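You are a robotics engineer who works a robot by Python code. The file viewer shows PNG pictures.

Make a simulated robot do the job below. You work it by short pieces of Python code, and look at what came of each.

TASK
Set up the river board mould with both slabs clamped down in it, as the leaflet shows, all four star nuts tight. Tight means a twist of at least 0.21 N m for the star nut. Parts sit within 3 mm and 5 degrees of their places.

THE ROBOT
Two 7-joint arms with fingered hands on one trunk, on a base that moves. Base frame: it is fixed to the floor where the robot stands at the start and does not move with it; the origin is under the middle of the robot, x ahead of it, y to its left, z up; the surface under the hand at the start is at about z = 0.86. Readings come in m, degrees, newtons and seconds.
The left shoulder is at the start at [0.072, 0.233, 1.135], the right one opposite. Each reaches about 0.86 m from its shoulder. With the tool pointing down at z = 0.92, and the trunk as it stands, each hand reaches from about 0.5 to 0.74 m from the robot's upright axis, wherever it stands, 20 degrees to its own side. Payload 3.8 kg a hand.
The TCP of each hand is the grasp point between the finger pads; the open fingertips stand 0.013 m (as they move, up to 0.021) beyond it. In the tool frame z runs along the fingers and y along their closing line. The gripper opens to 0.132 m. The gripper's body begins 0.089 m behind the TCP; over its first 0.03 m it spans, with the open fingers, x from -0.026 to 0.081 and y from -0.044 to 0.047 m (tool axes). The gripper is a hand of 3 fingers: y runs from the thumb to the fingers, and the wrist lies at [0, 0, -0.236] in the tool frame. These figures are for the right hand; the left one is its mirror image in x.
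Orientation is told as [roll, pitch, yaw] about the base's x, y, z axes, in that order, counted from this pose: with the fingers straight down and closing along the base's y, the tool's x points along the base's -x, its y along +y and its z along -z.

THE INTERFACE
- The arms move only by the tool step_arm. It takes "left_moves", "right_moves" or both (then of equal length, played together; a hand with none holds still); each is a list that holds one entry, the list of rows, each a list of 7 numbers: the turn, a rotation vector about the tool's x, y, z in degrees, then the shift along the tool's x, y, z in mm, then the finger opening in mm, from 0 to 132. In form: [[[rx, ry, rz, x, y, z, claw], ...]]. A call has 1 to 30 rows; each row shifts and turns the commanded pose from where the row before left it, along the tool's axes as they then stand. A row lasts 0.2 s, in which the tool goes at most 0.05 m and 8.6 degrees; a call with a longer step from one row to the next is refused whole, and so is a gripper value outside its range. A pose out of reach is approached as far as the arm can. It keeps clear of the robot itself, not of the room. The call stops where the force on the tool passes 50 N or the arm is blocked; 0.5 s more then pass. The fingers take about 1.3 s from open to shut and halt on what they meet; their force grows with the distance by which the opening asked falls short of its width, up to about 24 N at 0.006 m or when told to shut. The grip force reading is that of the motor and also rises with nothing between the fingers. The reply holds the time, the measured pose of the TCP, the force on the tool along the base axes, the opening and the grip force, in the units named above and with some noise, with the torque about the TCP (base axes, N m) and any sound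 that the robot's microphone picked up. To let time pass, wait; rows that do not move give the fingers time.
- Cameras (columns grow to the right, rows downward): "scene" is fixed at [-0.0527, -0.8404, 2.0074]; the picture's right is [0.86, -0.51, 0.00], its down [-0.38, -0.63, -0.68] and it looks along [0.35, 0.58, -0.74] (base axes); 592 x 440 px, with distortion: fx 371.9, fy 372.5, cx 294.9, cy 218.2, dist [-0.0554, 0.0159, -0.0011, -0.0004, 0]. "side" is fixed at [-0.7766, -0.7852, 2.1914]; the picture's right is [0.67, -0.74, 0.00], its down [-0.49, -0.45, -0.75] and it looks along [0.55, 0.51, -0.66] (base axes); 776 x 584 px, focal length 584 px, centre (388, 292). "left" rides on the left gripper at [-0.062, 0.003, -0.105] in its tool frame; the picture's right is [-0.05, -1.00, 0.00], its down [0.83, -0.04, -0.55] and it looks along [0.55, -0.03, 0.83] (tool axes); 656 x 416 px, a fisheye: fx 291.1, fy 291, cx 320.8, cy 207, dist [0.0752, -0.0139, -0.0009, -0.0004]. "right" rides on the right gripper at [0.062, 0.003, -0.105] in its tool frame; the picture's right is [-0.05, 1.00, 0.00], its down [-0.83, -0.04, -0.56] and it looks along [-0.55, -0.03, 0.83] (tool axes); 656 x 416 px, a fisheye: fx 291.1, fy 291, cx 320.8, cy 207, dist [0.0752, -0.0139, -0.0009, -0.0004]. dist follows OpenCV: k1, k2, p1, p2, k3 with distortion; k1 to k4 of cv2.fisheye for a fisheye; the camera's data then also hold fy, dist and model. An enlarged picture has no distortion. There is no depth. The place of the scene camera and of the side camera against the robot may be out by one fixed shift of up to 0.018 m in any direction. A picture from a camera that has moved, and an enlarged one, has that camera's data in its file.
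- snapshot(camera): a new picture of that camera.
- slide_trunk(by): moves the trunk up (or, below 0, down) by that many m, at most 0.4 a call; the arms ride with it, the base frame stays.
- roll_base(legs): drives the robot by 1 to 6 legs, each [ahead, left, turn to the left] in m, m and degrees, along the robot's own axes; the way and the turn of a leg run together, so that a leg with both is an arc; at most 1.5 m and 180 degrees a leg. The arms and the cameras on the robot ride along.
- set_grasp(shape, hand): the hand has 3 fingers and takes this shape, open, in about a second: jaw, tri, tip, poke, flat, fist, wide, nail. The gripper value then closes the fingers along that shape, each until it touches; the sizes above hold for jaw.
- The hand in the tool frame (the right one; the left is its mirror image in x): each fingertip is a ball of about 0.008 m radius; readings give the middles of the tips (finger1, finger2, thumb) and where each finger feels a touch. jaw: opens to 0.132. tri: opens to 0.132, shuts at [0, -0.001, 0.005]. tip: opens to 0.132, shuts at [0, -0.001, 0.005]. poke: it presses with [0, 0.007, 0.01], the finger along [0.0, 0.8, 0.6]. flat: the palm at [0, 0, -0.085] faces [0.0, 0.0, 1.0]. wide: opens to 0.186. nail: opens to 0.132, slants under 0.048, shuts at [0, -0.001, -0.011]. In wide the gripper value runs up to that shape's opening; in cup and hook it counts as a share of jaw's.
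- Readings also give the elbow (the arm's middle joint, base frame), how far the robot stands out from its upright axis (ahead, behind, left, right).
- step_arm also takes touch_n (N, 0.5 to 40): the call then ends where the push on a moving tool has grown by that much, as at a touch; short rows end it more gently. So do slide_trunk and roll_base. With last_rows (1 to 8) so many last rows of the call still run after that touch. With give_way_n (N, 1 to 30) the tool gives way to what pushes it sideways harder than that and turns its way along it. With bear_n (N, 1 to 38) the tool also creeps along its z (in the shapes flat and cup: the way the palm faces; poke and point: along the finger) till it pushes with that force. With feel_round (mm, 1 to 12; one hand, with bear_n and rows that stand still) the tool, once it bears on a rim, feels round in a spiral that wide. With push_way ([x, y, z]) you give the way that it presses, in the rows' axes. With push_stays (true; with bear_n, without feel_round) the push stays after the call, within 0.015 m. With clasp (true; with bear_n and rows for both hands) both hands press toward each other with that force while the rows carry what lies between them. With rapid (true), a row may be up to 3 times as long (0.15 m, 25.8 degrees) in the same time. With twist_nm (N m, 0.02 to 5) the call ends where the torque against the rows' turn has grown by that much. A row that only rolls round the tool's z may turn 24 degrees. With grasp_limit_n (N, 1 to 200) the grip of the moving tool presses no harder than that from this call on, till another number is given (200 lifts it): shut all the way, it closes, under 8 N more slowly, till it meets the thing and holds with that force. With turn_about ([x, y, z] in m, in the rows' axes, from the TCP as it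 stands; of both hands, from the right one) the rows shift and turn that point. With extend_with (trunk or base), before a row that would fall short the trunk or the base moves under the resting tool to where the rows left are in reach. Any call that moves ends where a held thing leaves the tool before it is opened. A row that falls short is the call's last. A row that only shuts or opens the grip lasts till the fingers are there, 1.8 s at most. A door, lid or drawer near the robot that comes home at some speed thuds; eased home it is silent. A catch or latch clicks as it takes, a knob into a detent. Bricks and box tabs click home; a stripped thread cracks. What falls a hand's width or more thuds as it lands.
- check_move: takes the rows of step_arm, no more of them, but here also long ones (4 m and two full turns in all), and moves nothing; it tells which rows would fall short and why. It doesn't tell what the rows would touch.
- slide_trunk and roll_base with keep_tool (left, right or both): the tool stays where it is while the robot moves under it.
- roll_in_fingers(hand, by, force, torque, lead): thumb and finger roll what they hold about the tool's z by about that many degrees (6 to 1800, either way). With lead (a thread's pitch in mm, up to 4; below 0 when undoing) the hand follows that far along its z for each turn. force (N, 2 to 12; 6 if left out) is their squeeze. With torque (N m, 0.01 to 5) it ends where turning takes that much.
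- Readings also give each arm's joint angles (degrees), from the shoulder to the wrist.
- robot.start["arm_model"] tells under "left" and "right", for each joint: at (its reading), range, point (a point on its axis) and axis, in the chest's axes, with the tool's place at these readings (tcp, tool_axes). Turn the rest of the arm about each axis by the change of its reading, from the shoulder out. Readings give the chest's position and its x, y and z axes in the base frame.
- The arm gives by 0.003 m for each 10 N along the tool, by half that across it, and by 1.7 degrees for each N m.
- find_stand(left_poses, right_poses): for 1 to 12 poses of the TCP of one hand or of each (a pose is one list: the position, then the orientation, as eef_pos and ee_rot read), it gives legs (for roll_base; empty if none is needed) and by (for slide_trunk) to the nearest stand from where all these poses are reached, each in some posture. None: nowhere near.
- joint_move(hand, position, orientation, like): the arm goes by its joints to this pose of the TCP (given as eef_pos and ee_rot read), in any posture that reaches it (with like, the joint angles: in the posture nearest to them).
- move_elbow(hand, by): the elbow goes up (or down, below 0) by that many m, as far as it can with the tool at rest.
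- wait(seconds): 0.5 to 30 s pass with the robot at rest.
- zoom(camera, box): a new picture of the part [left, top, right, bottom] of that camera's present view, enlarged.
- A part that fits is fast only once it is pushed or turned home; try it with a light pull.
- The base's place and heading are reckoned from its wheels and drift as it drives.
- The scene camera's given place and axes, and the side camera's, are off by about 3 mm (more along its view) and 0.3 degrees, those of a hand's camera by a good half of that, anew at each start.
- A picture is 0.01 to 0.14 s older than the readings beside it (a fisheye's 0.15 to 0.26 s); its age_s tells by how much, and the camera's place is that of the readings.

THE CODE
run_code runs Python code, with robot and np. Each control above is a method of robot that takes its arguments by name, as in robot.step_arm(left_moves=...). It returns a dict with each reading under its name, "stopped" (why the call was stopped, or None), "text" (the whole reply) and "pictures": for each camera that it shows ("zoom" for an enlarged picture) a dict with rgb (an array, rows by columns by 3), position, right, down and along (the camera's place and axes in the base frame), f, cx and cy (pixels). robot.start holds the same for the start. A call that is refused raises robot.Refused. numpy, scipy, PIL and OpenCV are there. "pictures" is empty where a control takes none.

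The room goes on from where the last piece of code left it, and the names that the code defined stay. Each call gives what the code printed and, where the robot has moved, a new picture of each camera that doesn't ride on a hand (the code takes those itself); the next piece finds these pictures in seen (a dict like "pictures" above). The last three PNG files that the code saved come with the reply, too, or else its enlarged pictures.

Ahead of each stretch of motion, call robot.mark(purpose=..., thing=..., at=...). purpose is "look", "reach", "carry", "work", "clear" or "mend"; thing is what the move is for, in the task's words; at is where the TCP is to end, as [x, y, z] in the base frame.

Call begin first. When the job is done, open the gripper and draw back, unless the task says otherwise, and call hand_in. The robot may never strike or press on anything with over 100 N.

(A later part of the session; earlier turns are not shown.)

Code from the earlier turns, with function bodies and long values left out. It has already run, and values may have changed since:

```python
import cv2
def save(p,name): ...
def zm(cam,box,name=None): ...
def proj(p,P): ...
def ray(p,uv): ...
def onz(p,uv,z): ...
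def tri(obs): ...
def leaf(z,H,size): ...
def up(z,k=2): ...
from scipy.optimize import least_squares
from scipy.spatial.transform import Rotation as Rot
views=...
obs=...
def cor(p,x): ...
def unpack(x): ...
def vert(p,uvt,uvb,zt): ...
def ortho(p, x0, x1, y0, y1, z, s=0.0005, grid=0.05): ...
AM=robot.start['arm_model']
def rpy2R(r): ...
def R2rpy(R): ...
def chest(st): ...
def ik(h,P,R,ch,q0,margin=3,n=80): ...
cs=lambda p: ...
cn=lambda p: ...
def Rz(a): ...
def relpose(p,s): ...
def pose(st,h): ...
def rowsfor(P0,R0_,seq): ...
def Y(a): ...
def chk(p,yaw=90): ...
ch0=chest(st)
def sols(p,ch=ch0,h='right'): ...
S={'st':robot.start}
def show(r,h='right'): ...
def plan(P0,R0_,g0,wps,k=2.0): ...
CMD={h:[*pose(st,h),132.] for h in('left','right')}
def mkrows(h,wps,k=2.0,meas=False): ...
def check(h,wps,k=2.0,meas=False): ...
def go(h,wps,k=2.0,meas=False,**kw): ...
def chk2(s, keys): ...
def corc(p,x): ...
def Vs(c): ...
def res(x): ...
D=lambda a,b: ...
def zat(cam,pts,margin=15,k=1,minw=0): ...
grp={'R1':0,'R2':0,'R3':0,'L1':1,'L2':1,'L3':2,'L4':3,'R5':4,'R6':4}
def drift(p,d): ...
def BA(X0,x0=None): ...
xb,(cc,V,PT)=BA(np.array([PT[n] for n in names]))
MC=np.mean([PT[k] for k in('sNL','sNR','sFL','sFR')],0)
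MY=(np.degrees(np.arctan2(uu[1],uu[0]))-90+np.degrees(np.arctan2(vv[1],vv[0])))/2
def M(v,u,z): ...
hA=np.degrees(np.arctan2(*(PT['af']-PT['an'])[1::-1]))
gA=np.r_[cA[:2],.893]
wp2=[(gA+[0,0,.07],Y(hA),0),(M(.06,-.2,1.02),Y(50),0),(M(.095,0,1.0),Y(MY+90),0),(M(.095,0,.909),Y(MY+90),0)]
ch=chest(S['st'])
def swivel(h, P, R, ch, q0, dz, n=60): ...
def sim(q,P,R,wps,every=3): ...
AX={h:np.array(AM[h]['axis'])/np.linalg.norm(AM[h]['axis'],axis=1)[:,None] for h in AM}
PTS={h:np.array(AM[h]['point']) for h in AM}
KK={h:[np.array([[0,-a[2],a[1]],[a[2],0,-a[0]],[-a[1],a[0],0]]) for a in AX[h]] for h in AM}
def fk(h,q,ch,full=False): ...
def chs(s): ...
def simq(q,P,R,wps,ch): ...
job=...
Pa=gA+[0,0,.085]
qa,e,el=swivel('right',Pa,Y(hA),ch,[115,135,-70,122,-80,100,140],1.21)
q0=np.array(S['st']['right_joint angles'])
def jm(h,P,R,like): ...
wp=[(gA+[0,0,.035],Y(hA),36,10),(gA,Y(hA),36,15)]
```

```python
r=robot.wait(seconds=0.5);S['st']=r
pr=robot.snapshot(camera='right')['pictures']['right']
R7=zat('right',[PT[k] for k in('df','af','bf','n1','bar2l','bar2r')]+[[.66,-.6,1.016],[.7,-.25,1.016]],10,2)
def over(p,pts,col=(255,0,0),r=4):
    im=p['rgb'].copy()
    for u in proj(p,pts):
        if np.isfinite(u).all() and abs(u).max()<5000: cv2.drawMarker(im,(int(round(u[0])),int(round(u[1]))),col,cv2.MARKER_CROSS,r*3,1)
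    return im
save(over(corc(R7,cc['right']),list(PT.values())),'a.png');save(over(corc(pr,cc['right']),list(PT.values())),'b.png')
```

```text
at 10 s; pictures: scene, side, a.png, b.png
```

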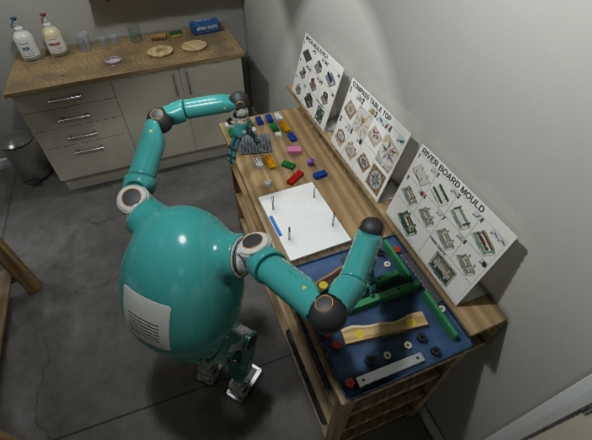

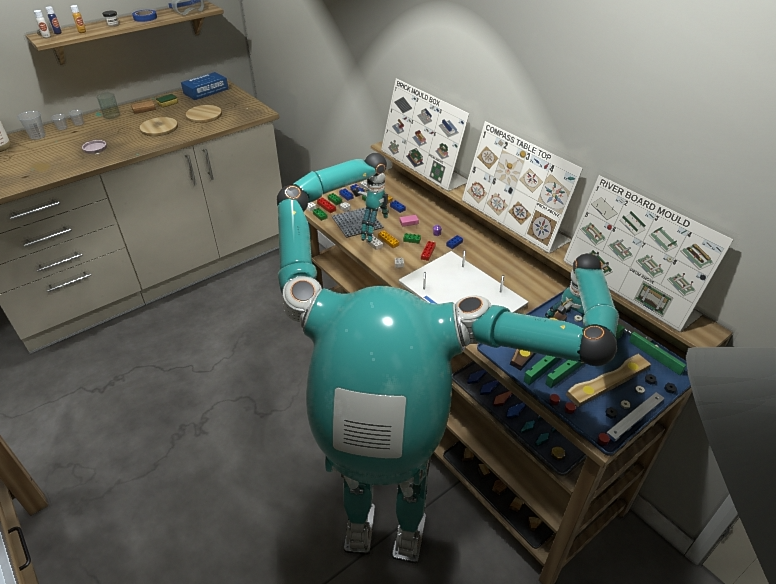

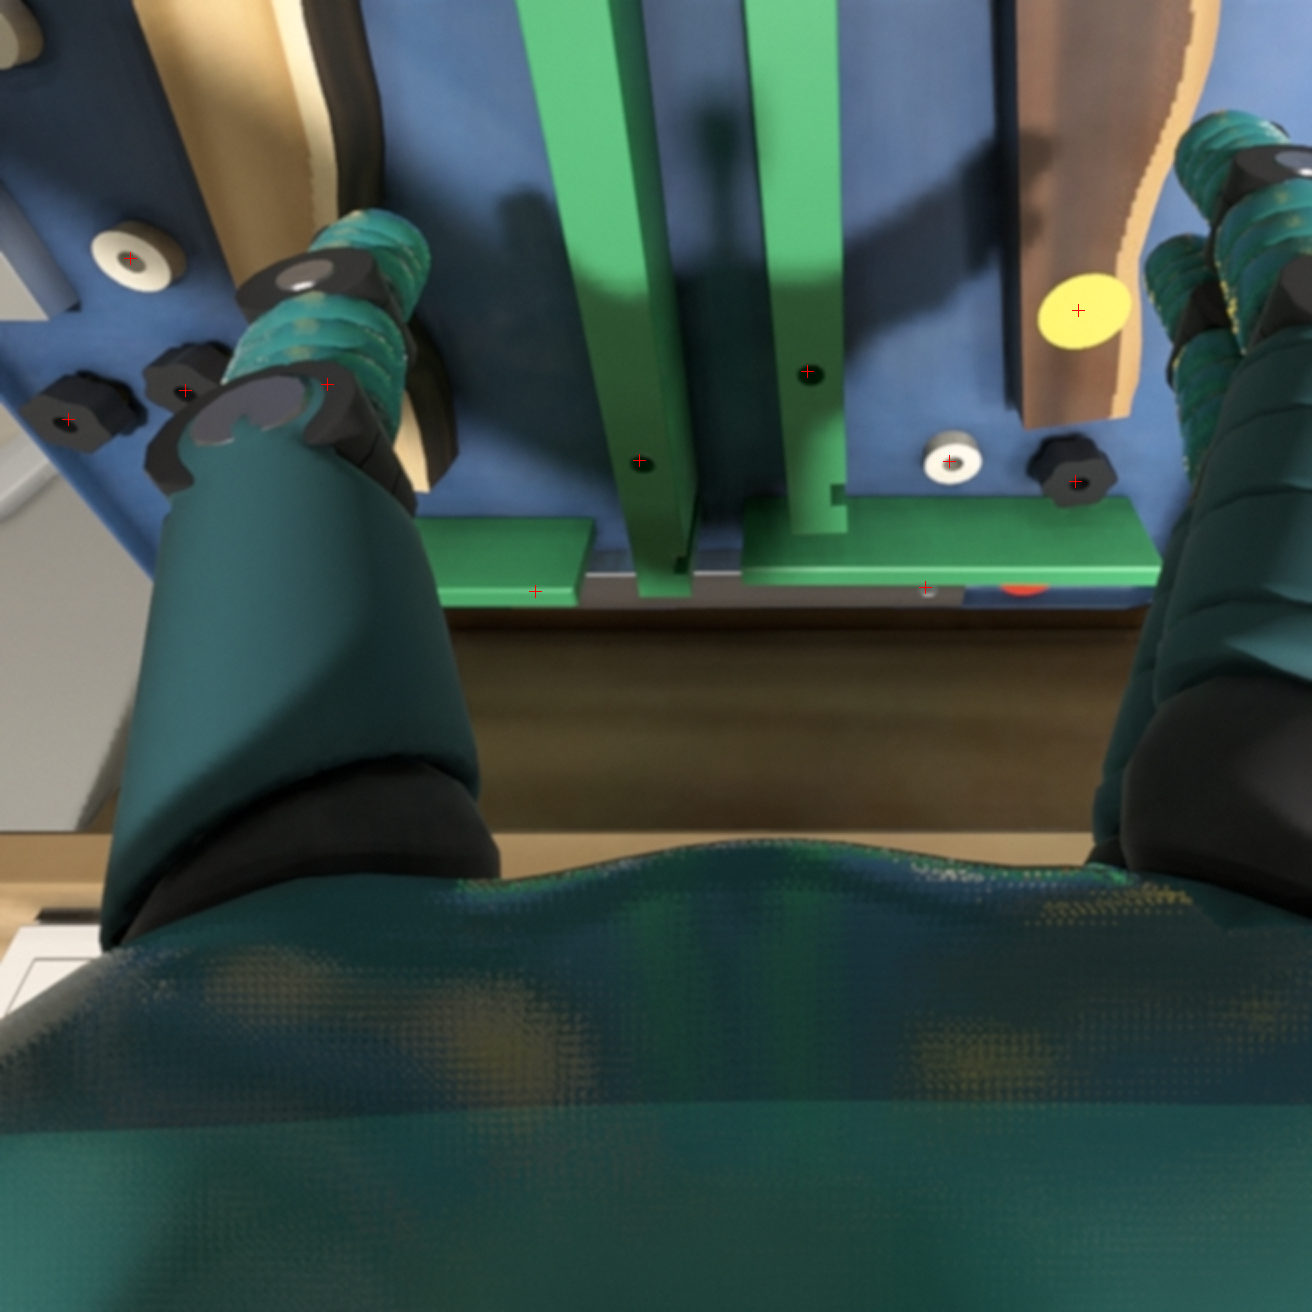

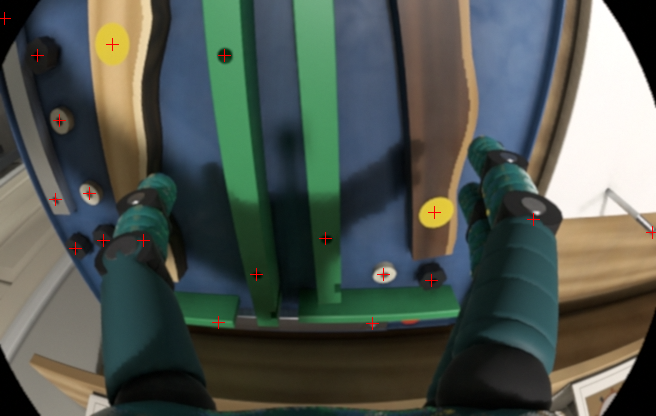

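```python
views['R7']=('right',R7);grp['R7']=5
for n,uv in {'af':(811,375),'bf':(642,464),'w1':(953,463),'n1':(1079,483),'df':(1085,312),'w2':(132,261),'n4':(66,422),'bar2l':(928,592)}.items(): obs[n]['R7']=uv
r=go('right',wp)
def grip(h,g,n=1,**kw):
    r=robot.step_arm(**{h+'_moves':[[[0,0,0,0,0,0,g]]*n]},**kw);show(r,h);CMD[h][2]=g;print('   tips',r[h+'_fingertips']);return r
def still(t=0.5):
    r=robot.wait(seconds=t);S['st']=r;return r
pr=robot.snapshot(camera='right')['pictures']['right'];save(pr,'a.png');print(r['right_fingertips'])
if not r['stopped']:
    r=grip('right',0,3)
    pr=robot.snapshot(camera='right')['pictures']['right'];save(pr,'b.png')
    Z=zat('side',[gA,gA+[0,0,.25]],25);save(Z,'c.png')
```

```text
t=12.1 stop: stopped in row 10 (right hand): the force on the tool passed its limit at 52 N (the readings are from after the stop); the commanded pose is now the measured one | pos [0.4864, -0.3569, 0.9115] rot [-4.0, -0.1, -6.5] F [0.5, -0.1, -0.2] M [-0.01, 0.0, -0.02] w 0.0415 gf 0.0 
   q [104.9, 140.5, -97.9, 127.6, -81.9, 78.0, 137.5] elb [0.251, -0.5038, 1.2179]
   > right joints allow a turn about the tool's z of: [30.0, -310.0]
   > stops so far: 1, the hardest at 52 N
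   > stopped in row 10 (right hand): the force on the tool passed its limit at 52 N (the readings are from after the stop); the commanded pose is now the measured one
[[0.0116, 0.0246, 0.0053], [-0.0118, 0.0255, 0.0055], [0.0, -0.0313, 0.0042]]
at 12 s; hardest force stop 52 N; pictures: scene, side, a.png
```

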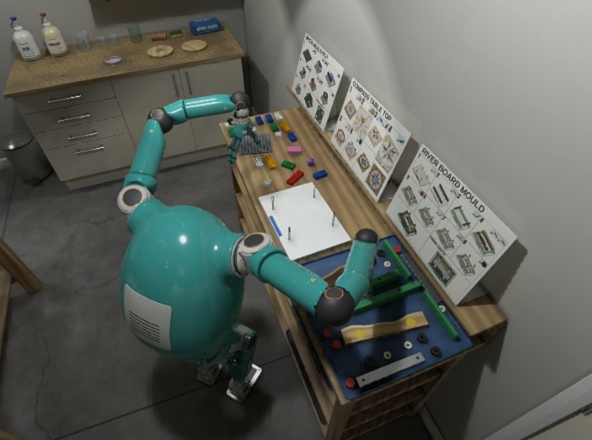

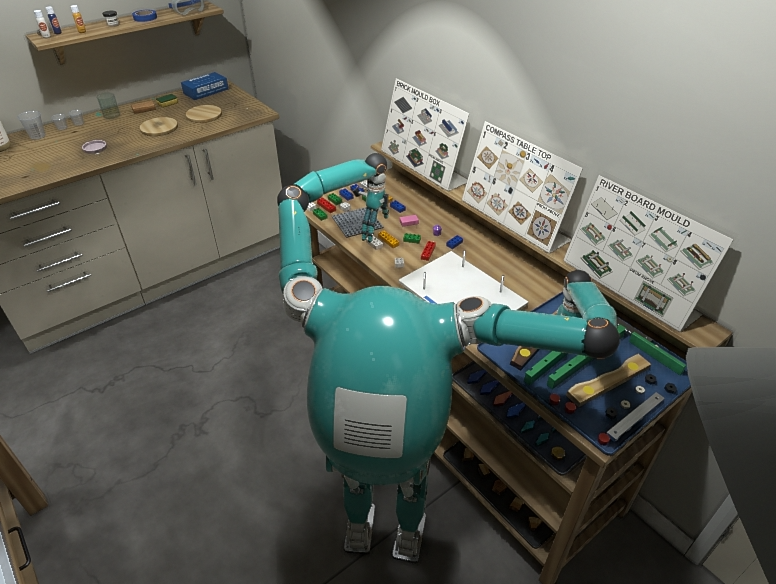

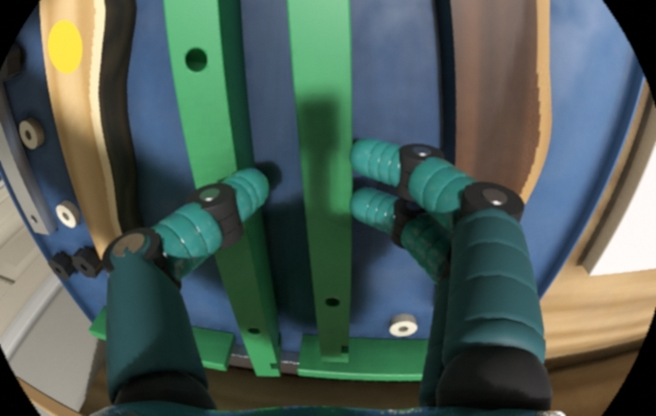

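```python
def totool(p,st,h='right'):
    P,R=pose(st,h);q=dict(p);q['position']=R.T@(p['position']-P)
    for k in('right','down','along'):q[k]=R.T@p[k]
    return q
def onx(p,uv,x):
    d=ray(p,uv);return p['position']+d*(x-p['position'][0])/d[0]
def sideview(p,x,s=0.00025):
    ys=np.arange(-.1,.1,s);zs=np.arange(-.12,.03,s);YY,ZZ=np.meshgrid(ys,zs)
    uv=proj(p,np.c_[np.full(YY.size,x),YY.ravel(),ZZ.ravel()]).astype(np.float32)
    im=cv2.remap(p['rgb'],uv[:,0].reshape(YY.shape),uv[:,1].reshape(YY.shape),cv2.INTER_LINEAR)
    for y in np.arange(-.1,.1,.02): c=int((y+.1)/s);cv2.line(im,(c,0),(c,im.shape[0]),(255,255,0),1);cv2.putText(im,'%d'%round(y*1000),(c+2,12),0,.4,(255,255,0))
    for z in np.arange(-.12,.03,.02): c=int((z+.12)/s);cv2.line(im,(0,c),(im.shape[1],c),(255,255,0),1);cv2.putText(im,'%d'%round(z*1000),(2,c-2),0,.4,(255,255,0))
    return im
pt=totool(corc(pr,cc['right']),S['st']);print(pt['position'])
print('thumb j3',onx(pt,(210,196),.009),'j2',onx(pt,(128,243),.011),'f j3',onx(pt,(423,152),.021),'j2',onx(pt,(493,196),.023))
save(sideview(pt,0),'a.png')
save(over(corc(pr,cc['right']),list(PT.values())),'b.png')
Z=zat('scene',[gA+[.1,0,0],gA+[-.15,-.1,0],gA+[0,0,.2]],20,2);save(over(drift(cor(Z,cc['scene']),xb[27:30]),list(PT.values())),'c.png')
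```

```text
[ 0.0593  0.005  -0.1034]
thumb j3 [ 0.009  -0.0374 -0.0172] j2 [ 0.011  -0.0552 -0.0455] f j3 [ 0.021   0.0377 -0.0147] j2 [ 0.023   0.0463 -0.047 ]
at 12 s; pictures: a.png, b.png, c.png
```

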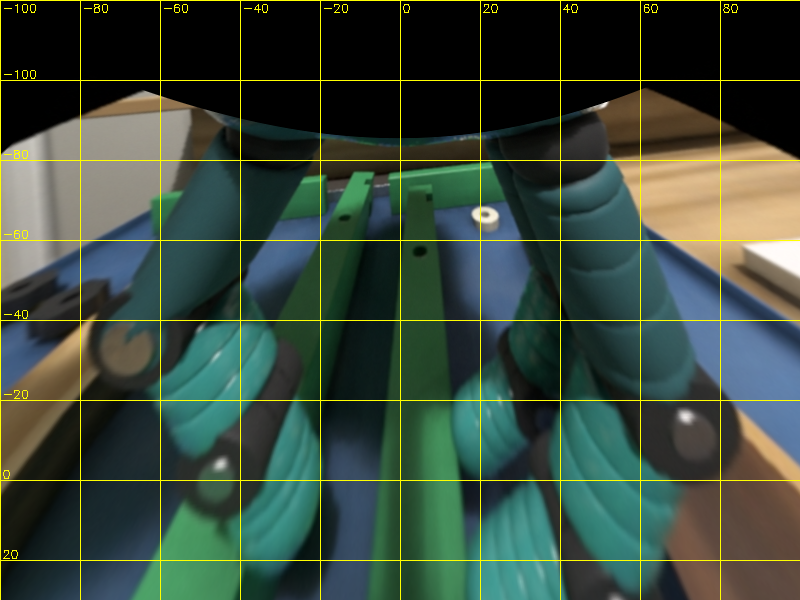

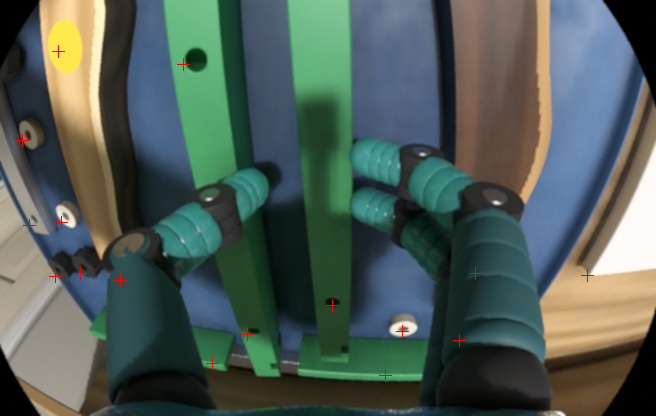

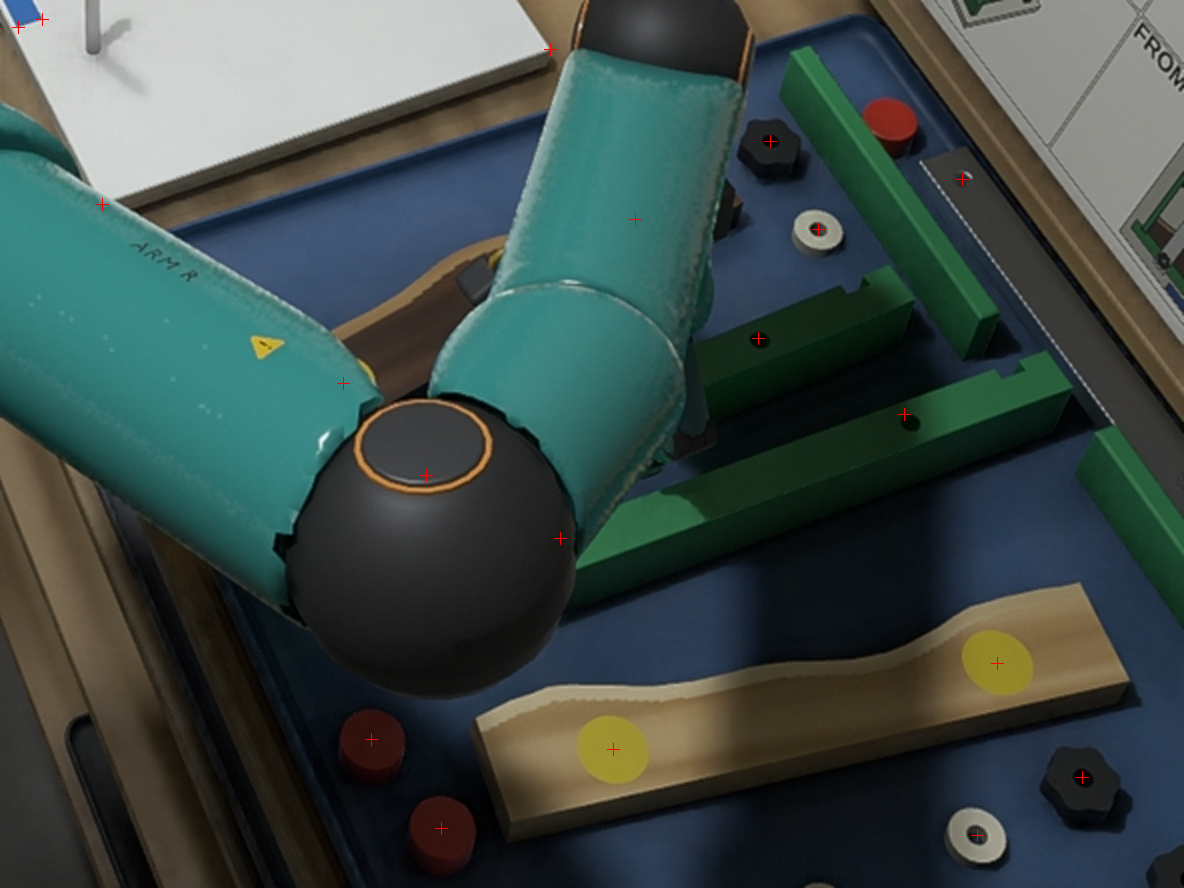

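```python
robot.mark(purpose='mend',thing='first long rail',at=list(gA))
CMD['right'][2]=40
r=go('right',[(gA+[0,0,.018],Y(hA),30,5,2)],k=1)
r=go('right',[(gA,Y(hA),30,5)],k=1,touch_n=6)
pr=robot.snapshot(camera='right')['pictures']['right'];save(over(corc(pr,cc['right']),list(PT.values())),'a.png');print(r['right_fingertips'])
```

```text
t=13.4 stop: None | pos [0.4836, -0.3525, 0.9124] rot [0.8, -0.8, -6.5] F [0.1, -0.2, 0.8] M [-0.04, 0.02, -0.02] w 0.0298 gf 0.1 
   q [106.1, 143.5, -99.3, 127.4, -79.3, 74.9, 133.9] elb [0.2305, -0.5087, 1.2156]
   > right joints allow a turn about the tool's z of: [40.0, -300.0]
   > stops so far: 1, the hardest at 52 N
   err mm [-0.3  0.3  1.4] deg [ 0.71 -0.88 -0.13]
t=14.8 stop: None | pos [0.4838, -0.3512, 0.894] rot [0.9, -0.7, -6.7] F [-0.7, 0.2, -0.2] M [-0.05, -0.03, -0.01] w 0.0297 gf 0.0 
   q [106.6, 142.3, -103.5, 127.6, -81.9, 71.9, 134.9] elb [0.2397, -0.5119, 1.2108]
   > right joints allow a turn about the tool's z of: [40.0, -300.0]
   > stops so far: 1, the hardest at 52 N
   err mm [-0.1  1.6  1. ] deg [ 0.81 -0.8  -0.33]
[[0.0122, 0.0232, 0.0051], [-0.012, 0.0232, 0.0051], [0.0004, -0.024, 0.0037]]
at 15 s; pictures: scene, side, a.png
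```

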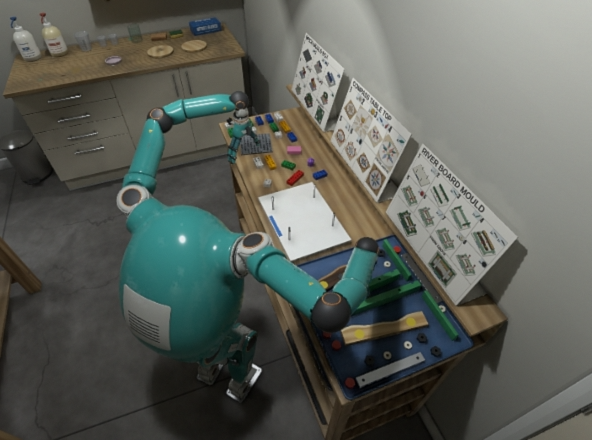

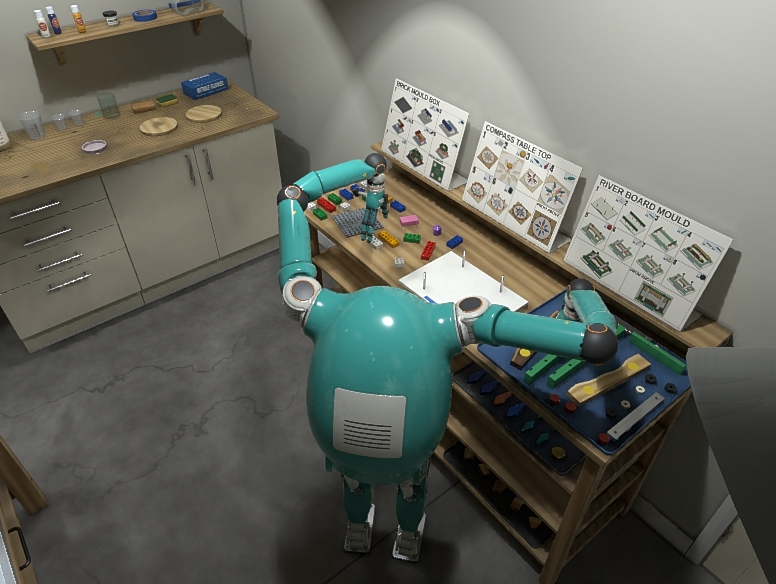

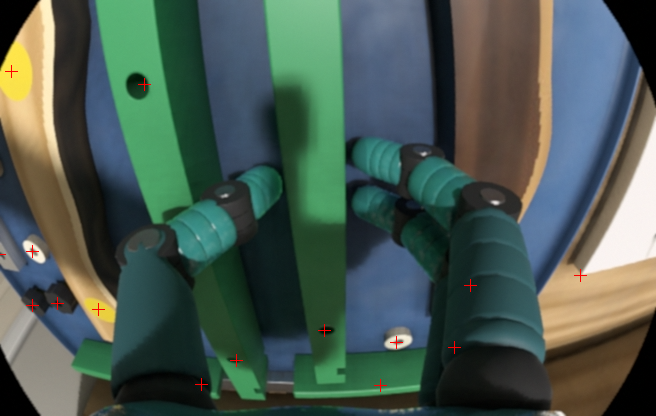

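```python
robot.mark(purpose='reach',thing='first long rail',at=list(gA))
r=go('right',[(gA,Y(hA),28,5,2)],k=1,meas=True)
r=grip('right',0,1)
r=still()
print(r['text'])
pr=robot.snapshot(camera='right')['pictures']['right'];save(over(corc(pr,cc['right']),list(PT.values())),'a.png')
```

```text
t=15.6 stop: None | pos [0.4854, -0.3511, 0.8921] rot [0.1, 0.3, -6.0] F [0.1, -0.5, -0.5] M [-0.02, -0.01, 0.0] w 0.027 gf 0.0 
   q [106.2, 141.2, -103.3, 126.8, -81.5, 72.7, 134.4] elb [0.2441, -0.5116, 1.2135]
   > right joints allow a turn about the tool's z of: [40.0, -300.0]
   > stops so far: 1, the hardest at 52 N
   err mm [ 1.5  1.7 -0.9] deg [0.13 0.29 0.37]
t=16.8 stop: None | pos [0.4848, -0.353, 0.8908] rot [0.1, 0.3, -6.1] F [0.2, 0.3, 0.3] M [-0.01, 0.0, 0.0] w 0.0193 gf 23.3 
   q [106.2, 141.2, -103.4, 126.8, -81.6, 72.5, 134.5] elb [0.2441, -0.5116, 1.2135]
   > right_touch: [[0.0118, 0.0115, 0.0049], [-0.0107, 0.0115, 0.0046], [0.0003, -0.0114, 0.0031]]
   > right joints allow a turn about the tool's z of: [40.0, -300.0]
   > stops so far: 1, the hardest at 52 N
   tips [[0.0115, 0.016, 0.0051], [-0.0126, 0.0162, 0.0054], [0.0, -0.0175, 0.0025]]
clock: 17.3
left_eef_pos: [0.408, 0.3596, 1.0512]
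left_ee_rot: [-0.1, 0.0, 107.2]
left_force: [0.0, 0.2, -0.6]
left_mean force: [0.4, 0.28, -0.41]
left_moment: [0.04, 0.04, -0.01]
left_grip_width: 0.1316
left_finger_force: 0.0
left_shape: jaw
left_fingertips: [[-0.0115, 0.0739, 0.0054], [0.0118, 0.0739, 0.005], [-0.0003, -0.0751, 0.0044]]
left_joint angles: [130.9, 51.4, -90.1, 75.5, -66.2, 92.5, 34.9]
left_elbow: [0.1189, 0.4221, 1.2629]
right_eef_pos: [0.4848, -0.353, 0.8909]
right_ee_rot: [0.1, 0.3, -6.1]
right_force: [0.0, 0.5, -0.5]
right_mean force: [-0.04, 0.23, 0.03]
right_moment: [-0.02, 0.01, 0.02]
right_grip_width: 0.0193
right_finger_force: 23.7
right_shape: jaw
right_fingertips: [[0.0115, 0.016, 0.0051], [-0.0126, 0.0162, 0.0054], [0.0, -0.0175, 0.0025]]
right_touch: [[0.012, 0.0107, 0.0051], [-0.0107, 0.0108, 0.0051], [-0.0003, -0.0107, 0.0026]]
right_joint angles: [106.2, 141.2, -103.4, 126.8, -81.6, 72.5, 134.5]
right_elbow: [0.2441, -0.5116, 1.2135]
trunk travel left (down, up): [-0.414, 0.067]
robot x, y, heading: [-0.0016, -0.0466, 33.1]
stands out: [0.648, 0.28, 0.402, 0.595]
chest position: [0.0239, -0.0288, 1.1162]
chest axes: [[0.7769, 0.5098, -0.3695], [-0.5486, 0.8361, 0.0001], [0.309, 0.2027, 0.9292]]
stops so far: 1, the hardest at 52 N
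at 17 s; pictures: scene, side, a.png
```

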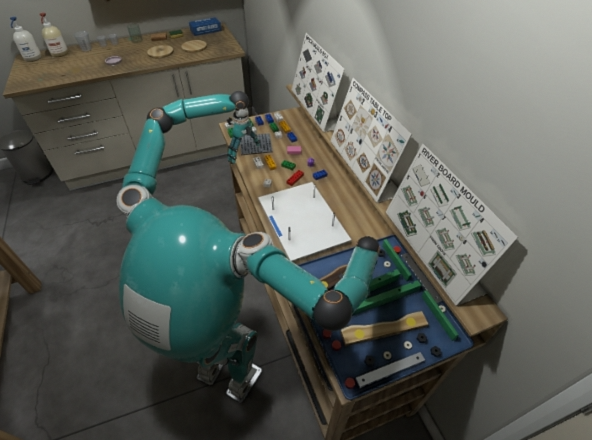

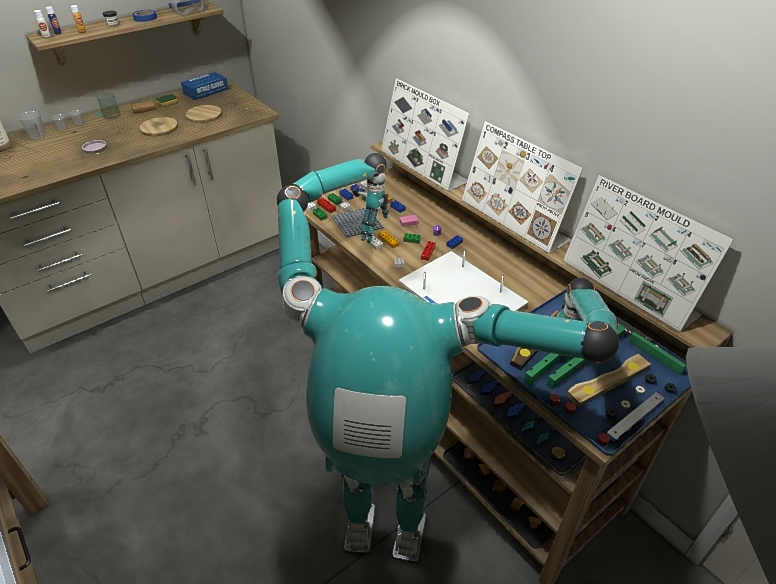

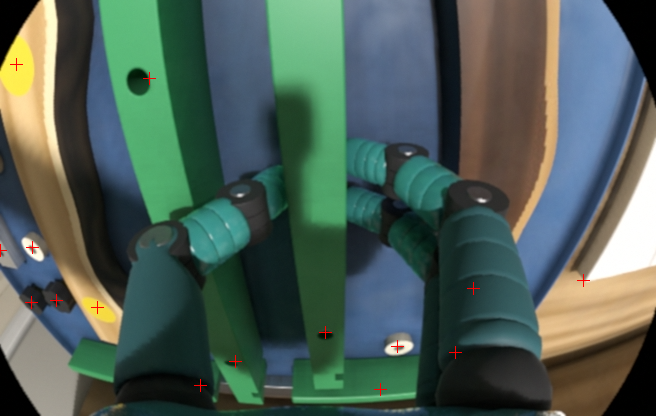

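```python
P,R=pose(S['st'],'right')
tgt=M(.095,0,.997)
robot.mark(purpose='carry',thing='first long rail onto the far studs',at=list(M(.095,0,.907)))
wp=[(P+[-.003,0,.055],Y(hA),0,15),([.50,-.26,1.0],Y(22),0,30,6),(M(.07,-.08,1.005),Y(68),0,30,6),(tgt,Y(MY+90),0,22,5)]
print(check('right',wp,meas=True))
r=go('right',wp,meas=True)
for i in range(4):
    r=still();print(r['right_eef_pos'],r['right_ee_rot'],r['right_mean force'],r['right_moment'],r['left_eef_pos'],r['chest position'])
print(r['right_touch'],r['right_fingertips'])
pr=robot.snapshot(camera='right')['pictures']['right'];save(over(corc(pr,cc['right']),list(PT.values())),'a.png')
L5=zat('left',[M(.095,.18,1.0),M(.095,-.18,1.0),M(.095,.18,.88),M(.095,-.18,.88),M(-.13,.18,.88)],10,2);save(over(corc(L5,cc['left']),list(PT.values())),'b.png')
```

```text
(22, 'every row is in reach')
t=22.2 stop: None | pos [0.5996, 0.0349, 0.9961] rot [-0.4, 0.0, 82.4] F [-1.4, -0.3, -2.3] M [0.01, 0.0, 0.04] w 0.0192 gf 23.7 
   q [115.2, 72.4, -79.2, 89.7, -75.9, 93.4, 84.1] elb [0.5013, -0.2447, 1.2095]
   > right_touch: [[0.0117, 0.011, 0.0051], [-0.0112, 0.0107, 0.0055], [0.0003, -0.0104, 0.0027]]
   > right joints allow a turn about the tool's z of: [90.0, -250.0]
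   > stops so far: 1, the hardest at 52 N
   err mm [-0.1  0.6 -0.9] deg [-0.05 -0.4   0.16]
[0.5995, 0.0348, 0.9963] [-0.4, 0.0, 82.4] [-0.2, 0.2, -2.95] [0.02, -0.03, 0.01] [0.4081, 0.3597, 1.0511] [0.0245, -0.0292, 1.1148]
[0.5995, 0.0347, 0.9964] [-0.4, 0.0, 82.4] [-0.12, 0.07, -2.76] [0.0, 0.0, -0.02] [0.4081, 0.3598, 1.0511] [0.0245, -0.0291, 1.1148]
[0.5995, 0.0347, 0.9963] [-0.4, 0.0, 82.4] [-0.41, 0.0, -2.97] [0.02, -0.03, 0.0] [0.4081, 0.3597, 1.0511] [0.0245, -0.0291, 1.1148]
[0.5995, 0.0347, 0.9963] [-0.4, 0.0, 82.4] [0.35, 0.04, -3.07] [0.02, 0.01, 0.01] [0.4081, 0.3597, 1.0511] [0.0245, -0.0291, 1.1148]
[[0.0122, 0.0105, 0.005], [-0.0123, 0.0112, 0.0054], [-0.0002, -0.0113, 0.0024]] [[0.0115, 0.016, 0.0051], [-0.0126, 0.0162, 0.0054], [0.0, -0.0175, 0.0025]]
at 24 s; pictures: scene, side, a.png, b.png
```

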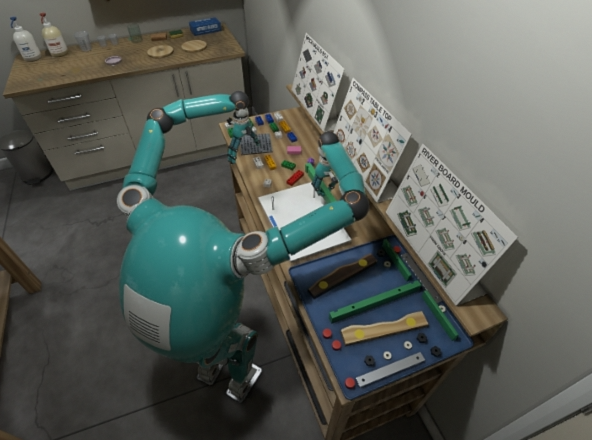

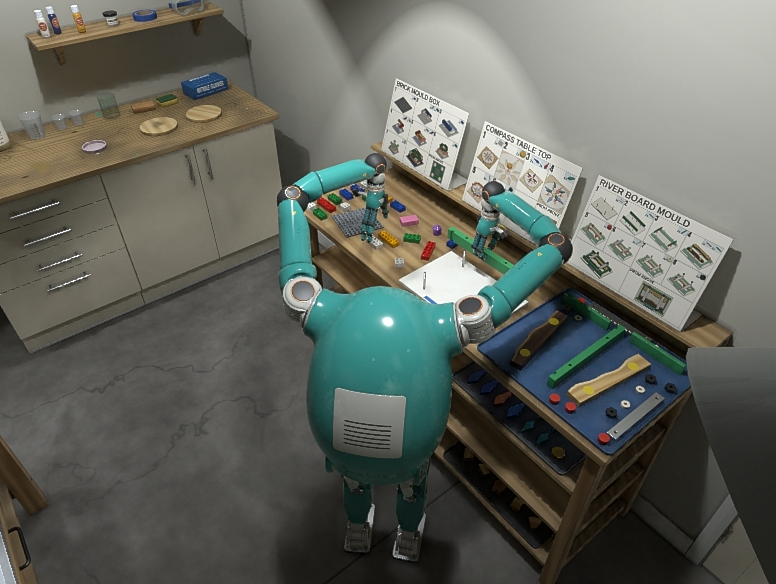

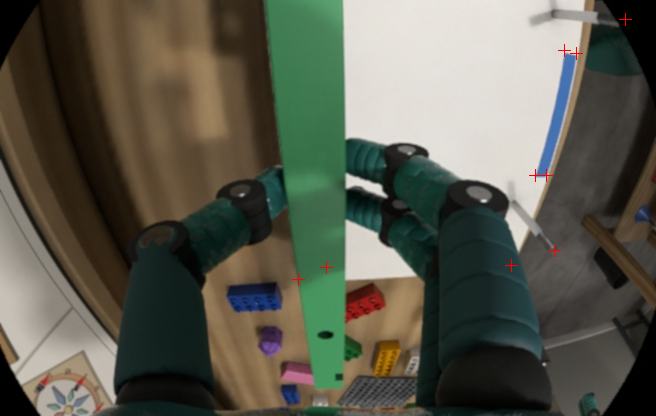

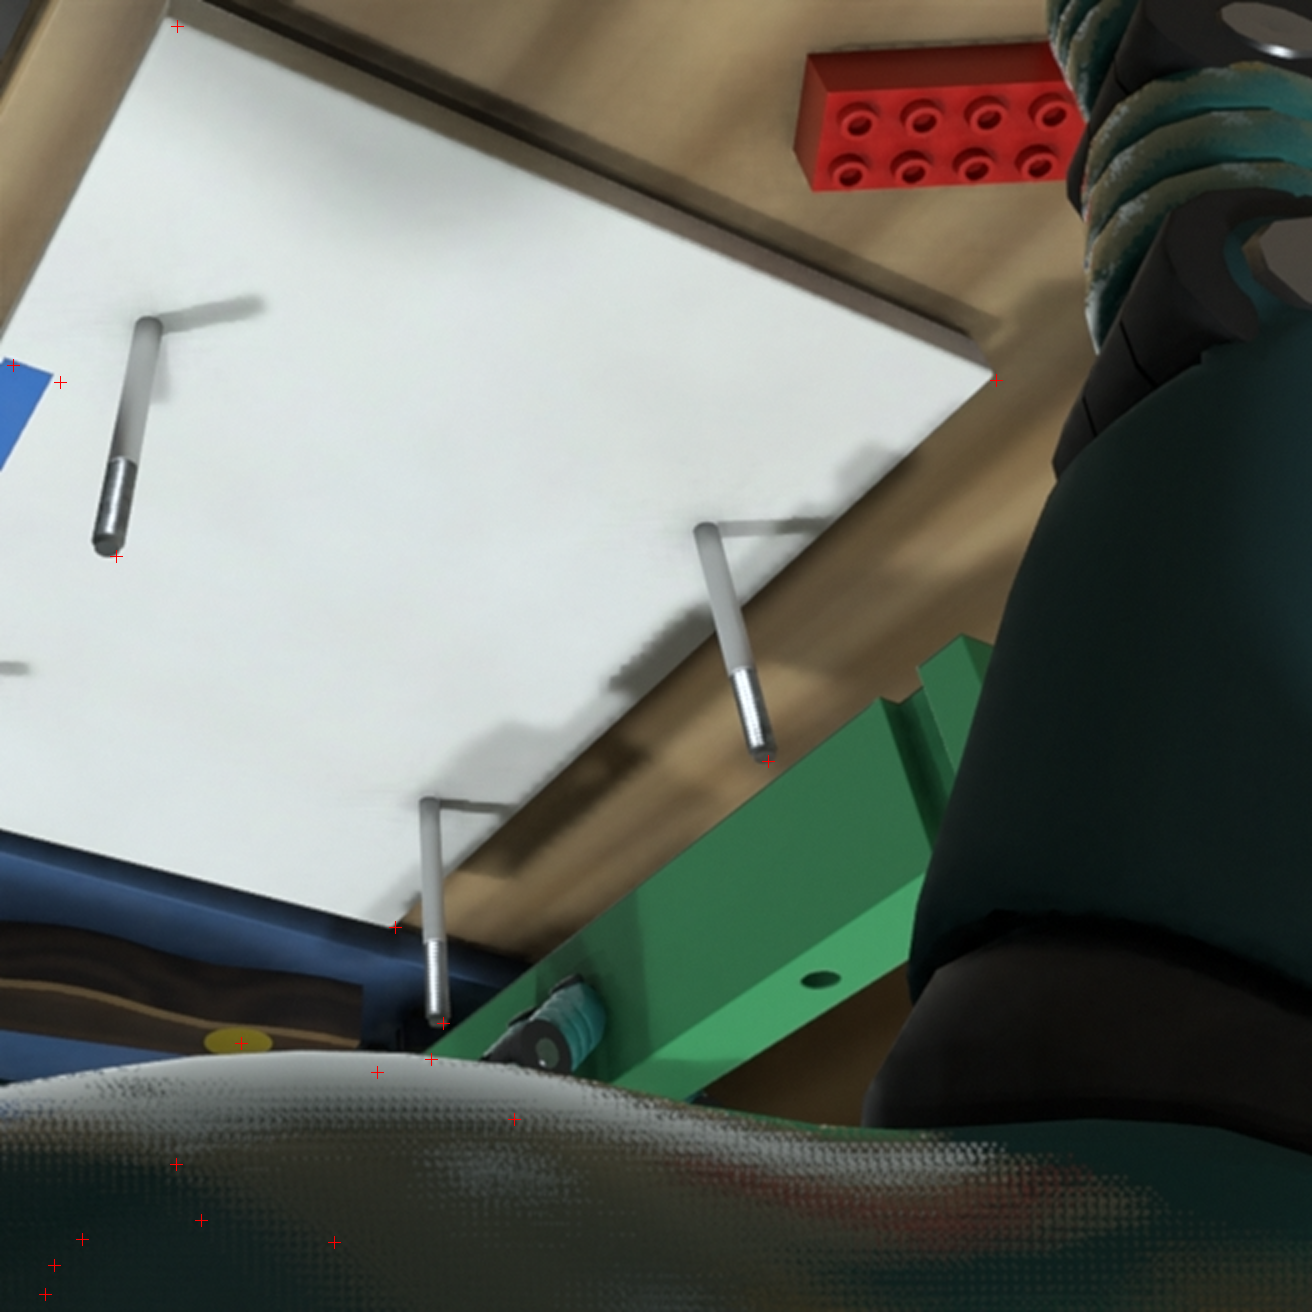

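```python
from scipy.ndimage import map_coordinates,gaussian_filter
def T6(x): return Rot.from_rotvec(x[3:6]).as_matrix(),np.array(x[:3])
def seg(a,b,n=None,tr=0.08):
    a=np.array(a,float);b=np.array(b,float);n=n or max(3,min(30,int(np.linalg.norm(b-a)/0.005)))
    t=np.linspace(tr,1-tr,n)[:,None];return a+(b-a)*t,np.tile((b-a)/np.linalg.norm(b-a),(n,1))
def circ(c,r,n=20):
    t=np.linspace(0,2*np.pi,n,endpoint=False);return np.array(c)+r*np.c_[np.cos(t),np.sin(t),0*t],np.c_[-np.sin(t),np.cos(t),0*t]
def cyl(c,z0,z1,r,cam,n=8):
    d=np.array(cam[:2])-c[:2];L=np.linalg.norm(d);d=d/L;a=np.arccos(min(r/L,1));o=[]
    for s in(1,-1):
        e=np.array([d[0]*np.cos(a)-s*d[1]*np.sin(a),d[1]*np.cos(a)+s*d[0]*np.sin(a)])*r+c[:2]
        o.append(seg(np.r_[e,z0],np.r_[e,z1],n))
    return o
def poly(pts,z,close=True):
    k=len(pts);return [seg(np.r_[pts[i],z],np.r_[pts[(i+1)%k],z]) for i in range(k if close else k-1)]
def rect(x0,x1,y0,y1): return [(x0,y0),(x1,y0),(x1,y1),(x0,y1)]
def prism(pts,z0,z1): return poly(pts,z0)+poly(pts,z1)+[seg(np.r_[p,z0],np.r_[p,z1]) for p in pts]
# mould frame: x=v (away), y=u (left), z=0 on the plate
DIM=dict(bx=.1296,by=.1848,l0=-.1265,l1=-.112,ly=.0598,lz=.001,sr=.004,sh=.075,rl=.172,rw=.011,rh=.040,g0=.1442,g1=.157,gd=.005,hr=.0045)
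def m_base(d,cam):
    f=poly(rect(-d['bx'],d['bx'],-d['by'],d['by']),0)+poly(rect(d['l0'],d['l1'],-d['ly'],d['ly']),d['lz']);b=[((0,0,-.0075),(d['bx']-.001,d['by']-.001,.007))]
    for sx in(-1,1):
        for sy in(-1,1):
            c=np.array([.095*sx,.09*sy]);f+=cyl(c,.004,.048,d['sr'],cam)+cyl(c,.053,.071,d['sr'],cam,5)+[circ(np.r_[c,d['sh']],.0029,10)]*0
    return f,b
def m_rail(d,cam):
    # origin at bottom middle, long axis y, grooves on -x
    w,l,g0,g1,gd,h=d['rw'],d['rl'],d['g0'],d['g1'],d['gd'],d['rh']
    pts=[(w,-l),(w,l),(-w,l),(-w,g1),(-w+gd,g1),(-w+gd,g0),(-w,g0),(-w,-g0),(-w+gd,-g0),(-w+gd,-g1),(-w,-g1),(-w,-l)]
    f=prism(pts,0,h)+[circ((0,s*.09,h),d['hr']) for s in(-1,1)]
    b=[((gd/2,0,h/2),(w-gd/2,l,h/2)),((0,0,h/2),(w,g0,h/2))]+[((0,s*(l+g1)/2,h/2),(w,(l-g1)/2,h/2)) for s in(-1,1)]
    return f,b
def hidden(P,cam,boxes):
    out=np.zeros(len(P),bool)
    for (R,t),c,hs in boxes:
        p=(P-t)@R-c;o=(cam-t)@R-c;d=o-p;hs=np.array(hs)-.00025
        with np.errstate(all='ignore'):
            a=(-hs-p)/d;b=(hs-p)/d
        lo=np.minimum(a,b).max(1);hi=np.maximum(a,b).min(1);out|=(hi>np.maximum(lo,0))&(lo<1)
    return out
def robotmask(im):
    f=im.astype(float);r,g,b=f[...,0],f[...,1],f[...,2]
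    teal=(g>1.25*r+2)&(b>0.78*g)&(b<1.18*g)
    return cv2.dilate(cv2.morphologyEx(teal.astype(np.uint8),cv2.MORPH_OPEN,np.ones((5,5))),np.ones((9,9)))>0
def fit(vs,parts,dims=(),wins=(14,7,4,3),thr=3.0,dark=28,verbose=True,campri=(.002,.004)):
    """vs: list of (group,pic); parts: name->dict(m=model,T=(R,t),pri=6 sigmas or None[,skip])"""
    gs=sorted({g for g,p in vs});free=[k for k in parts if parts[k].get('pri') is not None]
    n1=6*len(gs);n2=n1+6*len(free);x=np.zeros(n2+len(dims))
    sig=np.r_[np.tile([campri[0]]*3+[campri[1]]*3,len(gs)),np.concatenate([parts[k]['pri'] for k in free]) if free else [],[.002]*len(dims)]
    def state(x):
        d=dict(DIM)
        for i,k in enumerate(dims): d[k]+=x[n2+i]
        Ts={k:parts[k]['T'] for k in parts}
        for i,k in enumerate(free):
            R,t=Ts[k];y=x[n1+6*i:n1+6*i+6];Ts[k]=(R@Rot.from_rotvec(y[3:]).as_matrix(),t+R@y[:3])
        return d,Ts,[cor(p,x[6*gs.index(g):6*gs.index(g)+6]) for g,p in vs]
    def local(d,Ts,p,k):
        R,t=Ts[k];f,b=parts[k]['m'](d,(p['position']-t)@R)
        if not f: return np.zeros((0,3)),np.zeros((0,3)),b
        return np.vstack([a for a,_ in f]),np.vstack([a for _,a in f]),b
    ims=[gaussian_filter(p['rgb'].astype(np.float32),(.8,.8,0)) for g,p in vs];msk=[robotmask(p['rgb']) for g,p in vs]
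    for w in wins:
        d,Ts,ps=state(x);M_=[]
        for vi,p in enumerate(ps):
            Lc={k:local(d,Ts,p,k) for k in parts};boxes=[(Ts[k],np.array(c),hs) for k in parts for c,hs in Lc[k][2]]
            H,W=msk[vi].shape
            for k in parts:
                R,t=Ts[k];Pl,Tl,_=Lc[k]
                if not len(Pl): continue
                P=Pl@R.T+t;uv=proj(p,P);tg=proj(p,P+Tl@R.T*1e-4)-uv;tg/=np.linalg.norm(tg,axis=1)[:,None]+1e-12;nn=np.c_[-tg[:,1],tg[:,0]]
                ok=~hidden(P,p['position'],boxes)&(uv>w+4).all(1)&(uv<[W-w-5,H-w-5]).all(1)&((P-p['position'])@p['along']>.01)
                idx=np.where(ok)[0];idx=idx[~msk[vi][uv[idx,1].astype(int),uv[idx,0].astype(int)]]
                if not len(idx): continue
                s=np.arange(-w-1,w+1.01,.5);G=uv[idx,None,None]+s[None,:,None,None]*nn[idx,None,None]+np.arange(-2,3)[None,None,:,None]*tg[idx,None,None]
                pf=np.stack([map_coordinates(ims[vi][...,c],[G[...,1],G[...,0]],order=1).mean(2) for c in range(3)],-1)
                lg=np.sqrt(pf+4)*12;gr=np.linalg.norm(lg[:,2:]-lg[:,:-2],axis=2);s2=s[1:-1]
                sc=gr*np.exp(-.5*(s2/w)**2);sc[:,1:-1]*=(gr[:,1:-1]>=gr[:,2:])&(gr[:,1:-1]>=gr[:,:-2]);sc[:,[0,-1]]=0
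                j=np.clip(sc.argmax(1),1,len(s2)-2);ar=np.arange(len(idx));gr=np.linalg.norm(pf[:,2:]-pf[:,:-2],axis=2);a,b,c=gr[ar,j-1],gr[ar,j],gr[ar,j+1]
                off=s2[j]+.5*np.clip(.5*(a-c)/np.minimum(a-2*b+c,-1e-6),-1,1)
                good=(sc[ar,j]>thr)&(pf.max(2).max(1)>parts[k].get('dark',dark))
                M_.append((vi,k,idx[good],(uv[idx]+off[:,None]*nn[idx])[good],nn[idx][good],Pl[idx][good]))
        def rs(x,raw=False):
            d,Ts,ps=state(x);r=[]
            for vi,k,idx,uv,nn,Pl in M_:
                if dims: Pl=local(d,Ts,ps[vi],k)[0][idx]
                r.append(((proj(ps[vi],Pl@Ts[k][0].T+Ts[k][1])-uv)*nn).sum(1) if len(idx) else np.zeros(0))
            if raw: return r
            r=np.concatenate(r);c=max(.7,w/5)
            return np.r_[np.sign(r)*c*np.sqrt(np.log1p((r/c)**2))/1.0,x/sig]
        sol=least_squares(rs,x,x_scale=sig,max_nfev=15);x=sol.x
    d,Ts,ps=state(x);R_=rs(x,True);sd=np.sqrt(np.diag(np.linalg.pinv(sol.jac.T@sol.jac)))
    ov=[p['rgb'].copy() for p in ps]
    for (vi,k,idx,uv,nn,Pl),r in zip(M_,R_):
        for u,e,n_ in zip(uv,r,nn): cv2.circle(ov[vi],tuple(int(round(a*8)) for a in u+e*n_),12,(255,0,0) if abs(e)>1.5 else (255,255,0),-1,cv2.LINE_AA,3)
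        if verbose and len(r): print(' v%d %s n=%d in=%d med=%.2f'%(vi,k,len(r),(abs(r)<1.5).sum(),np.median(abs(r))),end=';')
    if verbose:
        print()
        for i,g in enumerate(gs): print(' cam',g,(x[6*i:6*i+3]*1000).round(1),np.degrees(x[6*i+3:6*i+6]).round(2))
        for i,k in enumerate(free): print(' part',k,'sd mm',(sd[n1+6*i:n1+6*i+3]*1000).round(2),'deg',np.degrees(sd[n1+6*i+3:n1+6*i+6]).round(2))
        if dims: print({k:round(float(d[k])*1000,2) for k in dims})
    return dict(T=Ts,d=d,ov=ov,ps=ps,cam={g:x[6*i:6*i+6] for i,g in enumerate(gs)})
TM=(Rz(MY),np.r_[MC[:2],.880])
def inM(T): return ((T[1]-TM[1])@TM[0]*1000).round(2),Rot.from_matrix(TM[0].T@T[0]).as_euler('xyz',degrees=True).round(2)
fx_=lambda p,c:drift(cor(p,cc[c]),xb[27:30])
def cam(p,c): return corc(p,cc[c]) if c in('left','right') else fx_(p,c)
o=fit([('side',V['SB2']),('scene',V['CB2']),('l4',V['L4']),('r5',V['R5']),('l1',V['L1']),('l3',V['L3'])],{'base':dict(m=m_base,T=TM)},dims=('bx','by','l0','l1','ly','lz','sr'),wins=(6,3))
save(o['ov'][2],'a.png')
```

```text
v0 base n=259 in=251 med=0.41; v1 base n=251 in=249 med=0.34; v2 base n=271 in=254 med=0.22; v3 base n=171 in=162 med=0.29; v4 base n=174 in=173 med=0.11; v5 base n=256 in=250 med=0.15;
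 cam l1 [ 0.1 -0.   0.3] [ 0.   -0.02  0.02]
 cam l3 [ 0.   0.1 -0. ] [ 0.03 -0.01 -0.01]
 cam l4 [-0.1 -0.  -0.1] [ 0.04 -0.05 -0.01]
 cam r5 [-0.2 -0.   0.1] [ 0.01  0.02 -0.01]
 cam scene [-0.   0.5 -0.2] [-0.01 -0.01 -0.  ]
 cam side [ 0.3  0.4 -0.2] [-0.02 -0.01  0.01]
{'bx': 129.85, 'by': 185.01, 'l0': -126.91, 'l1': -112.1, 'ly': 60.0, 'lz': 1.2, 'sr': 3.87}
at 24 s; pictures: a.png
```

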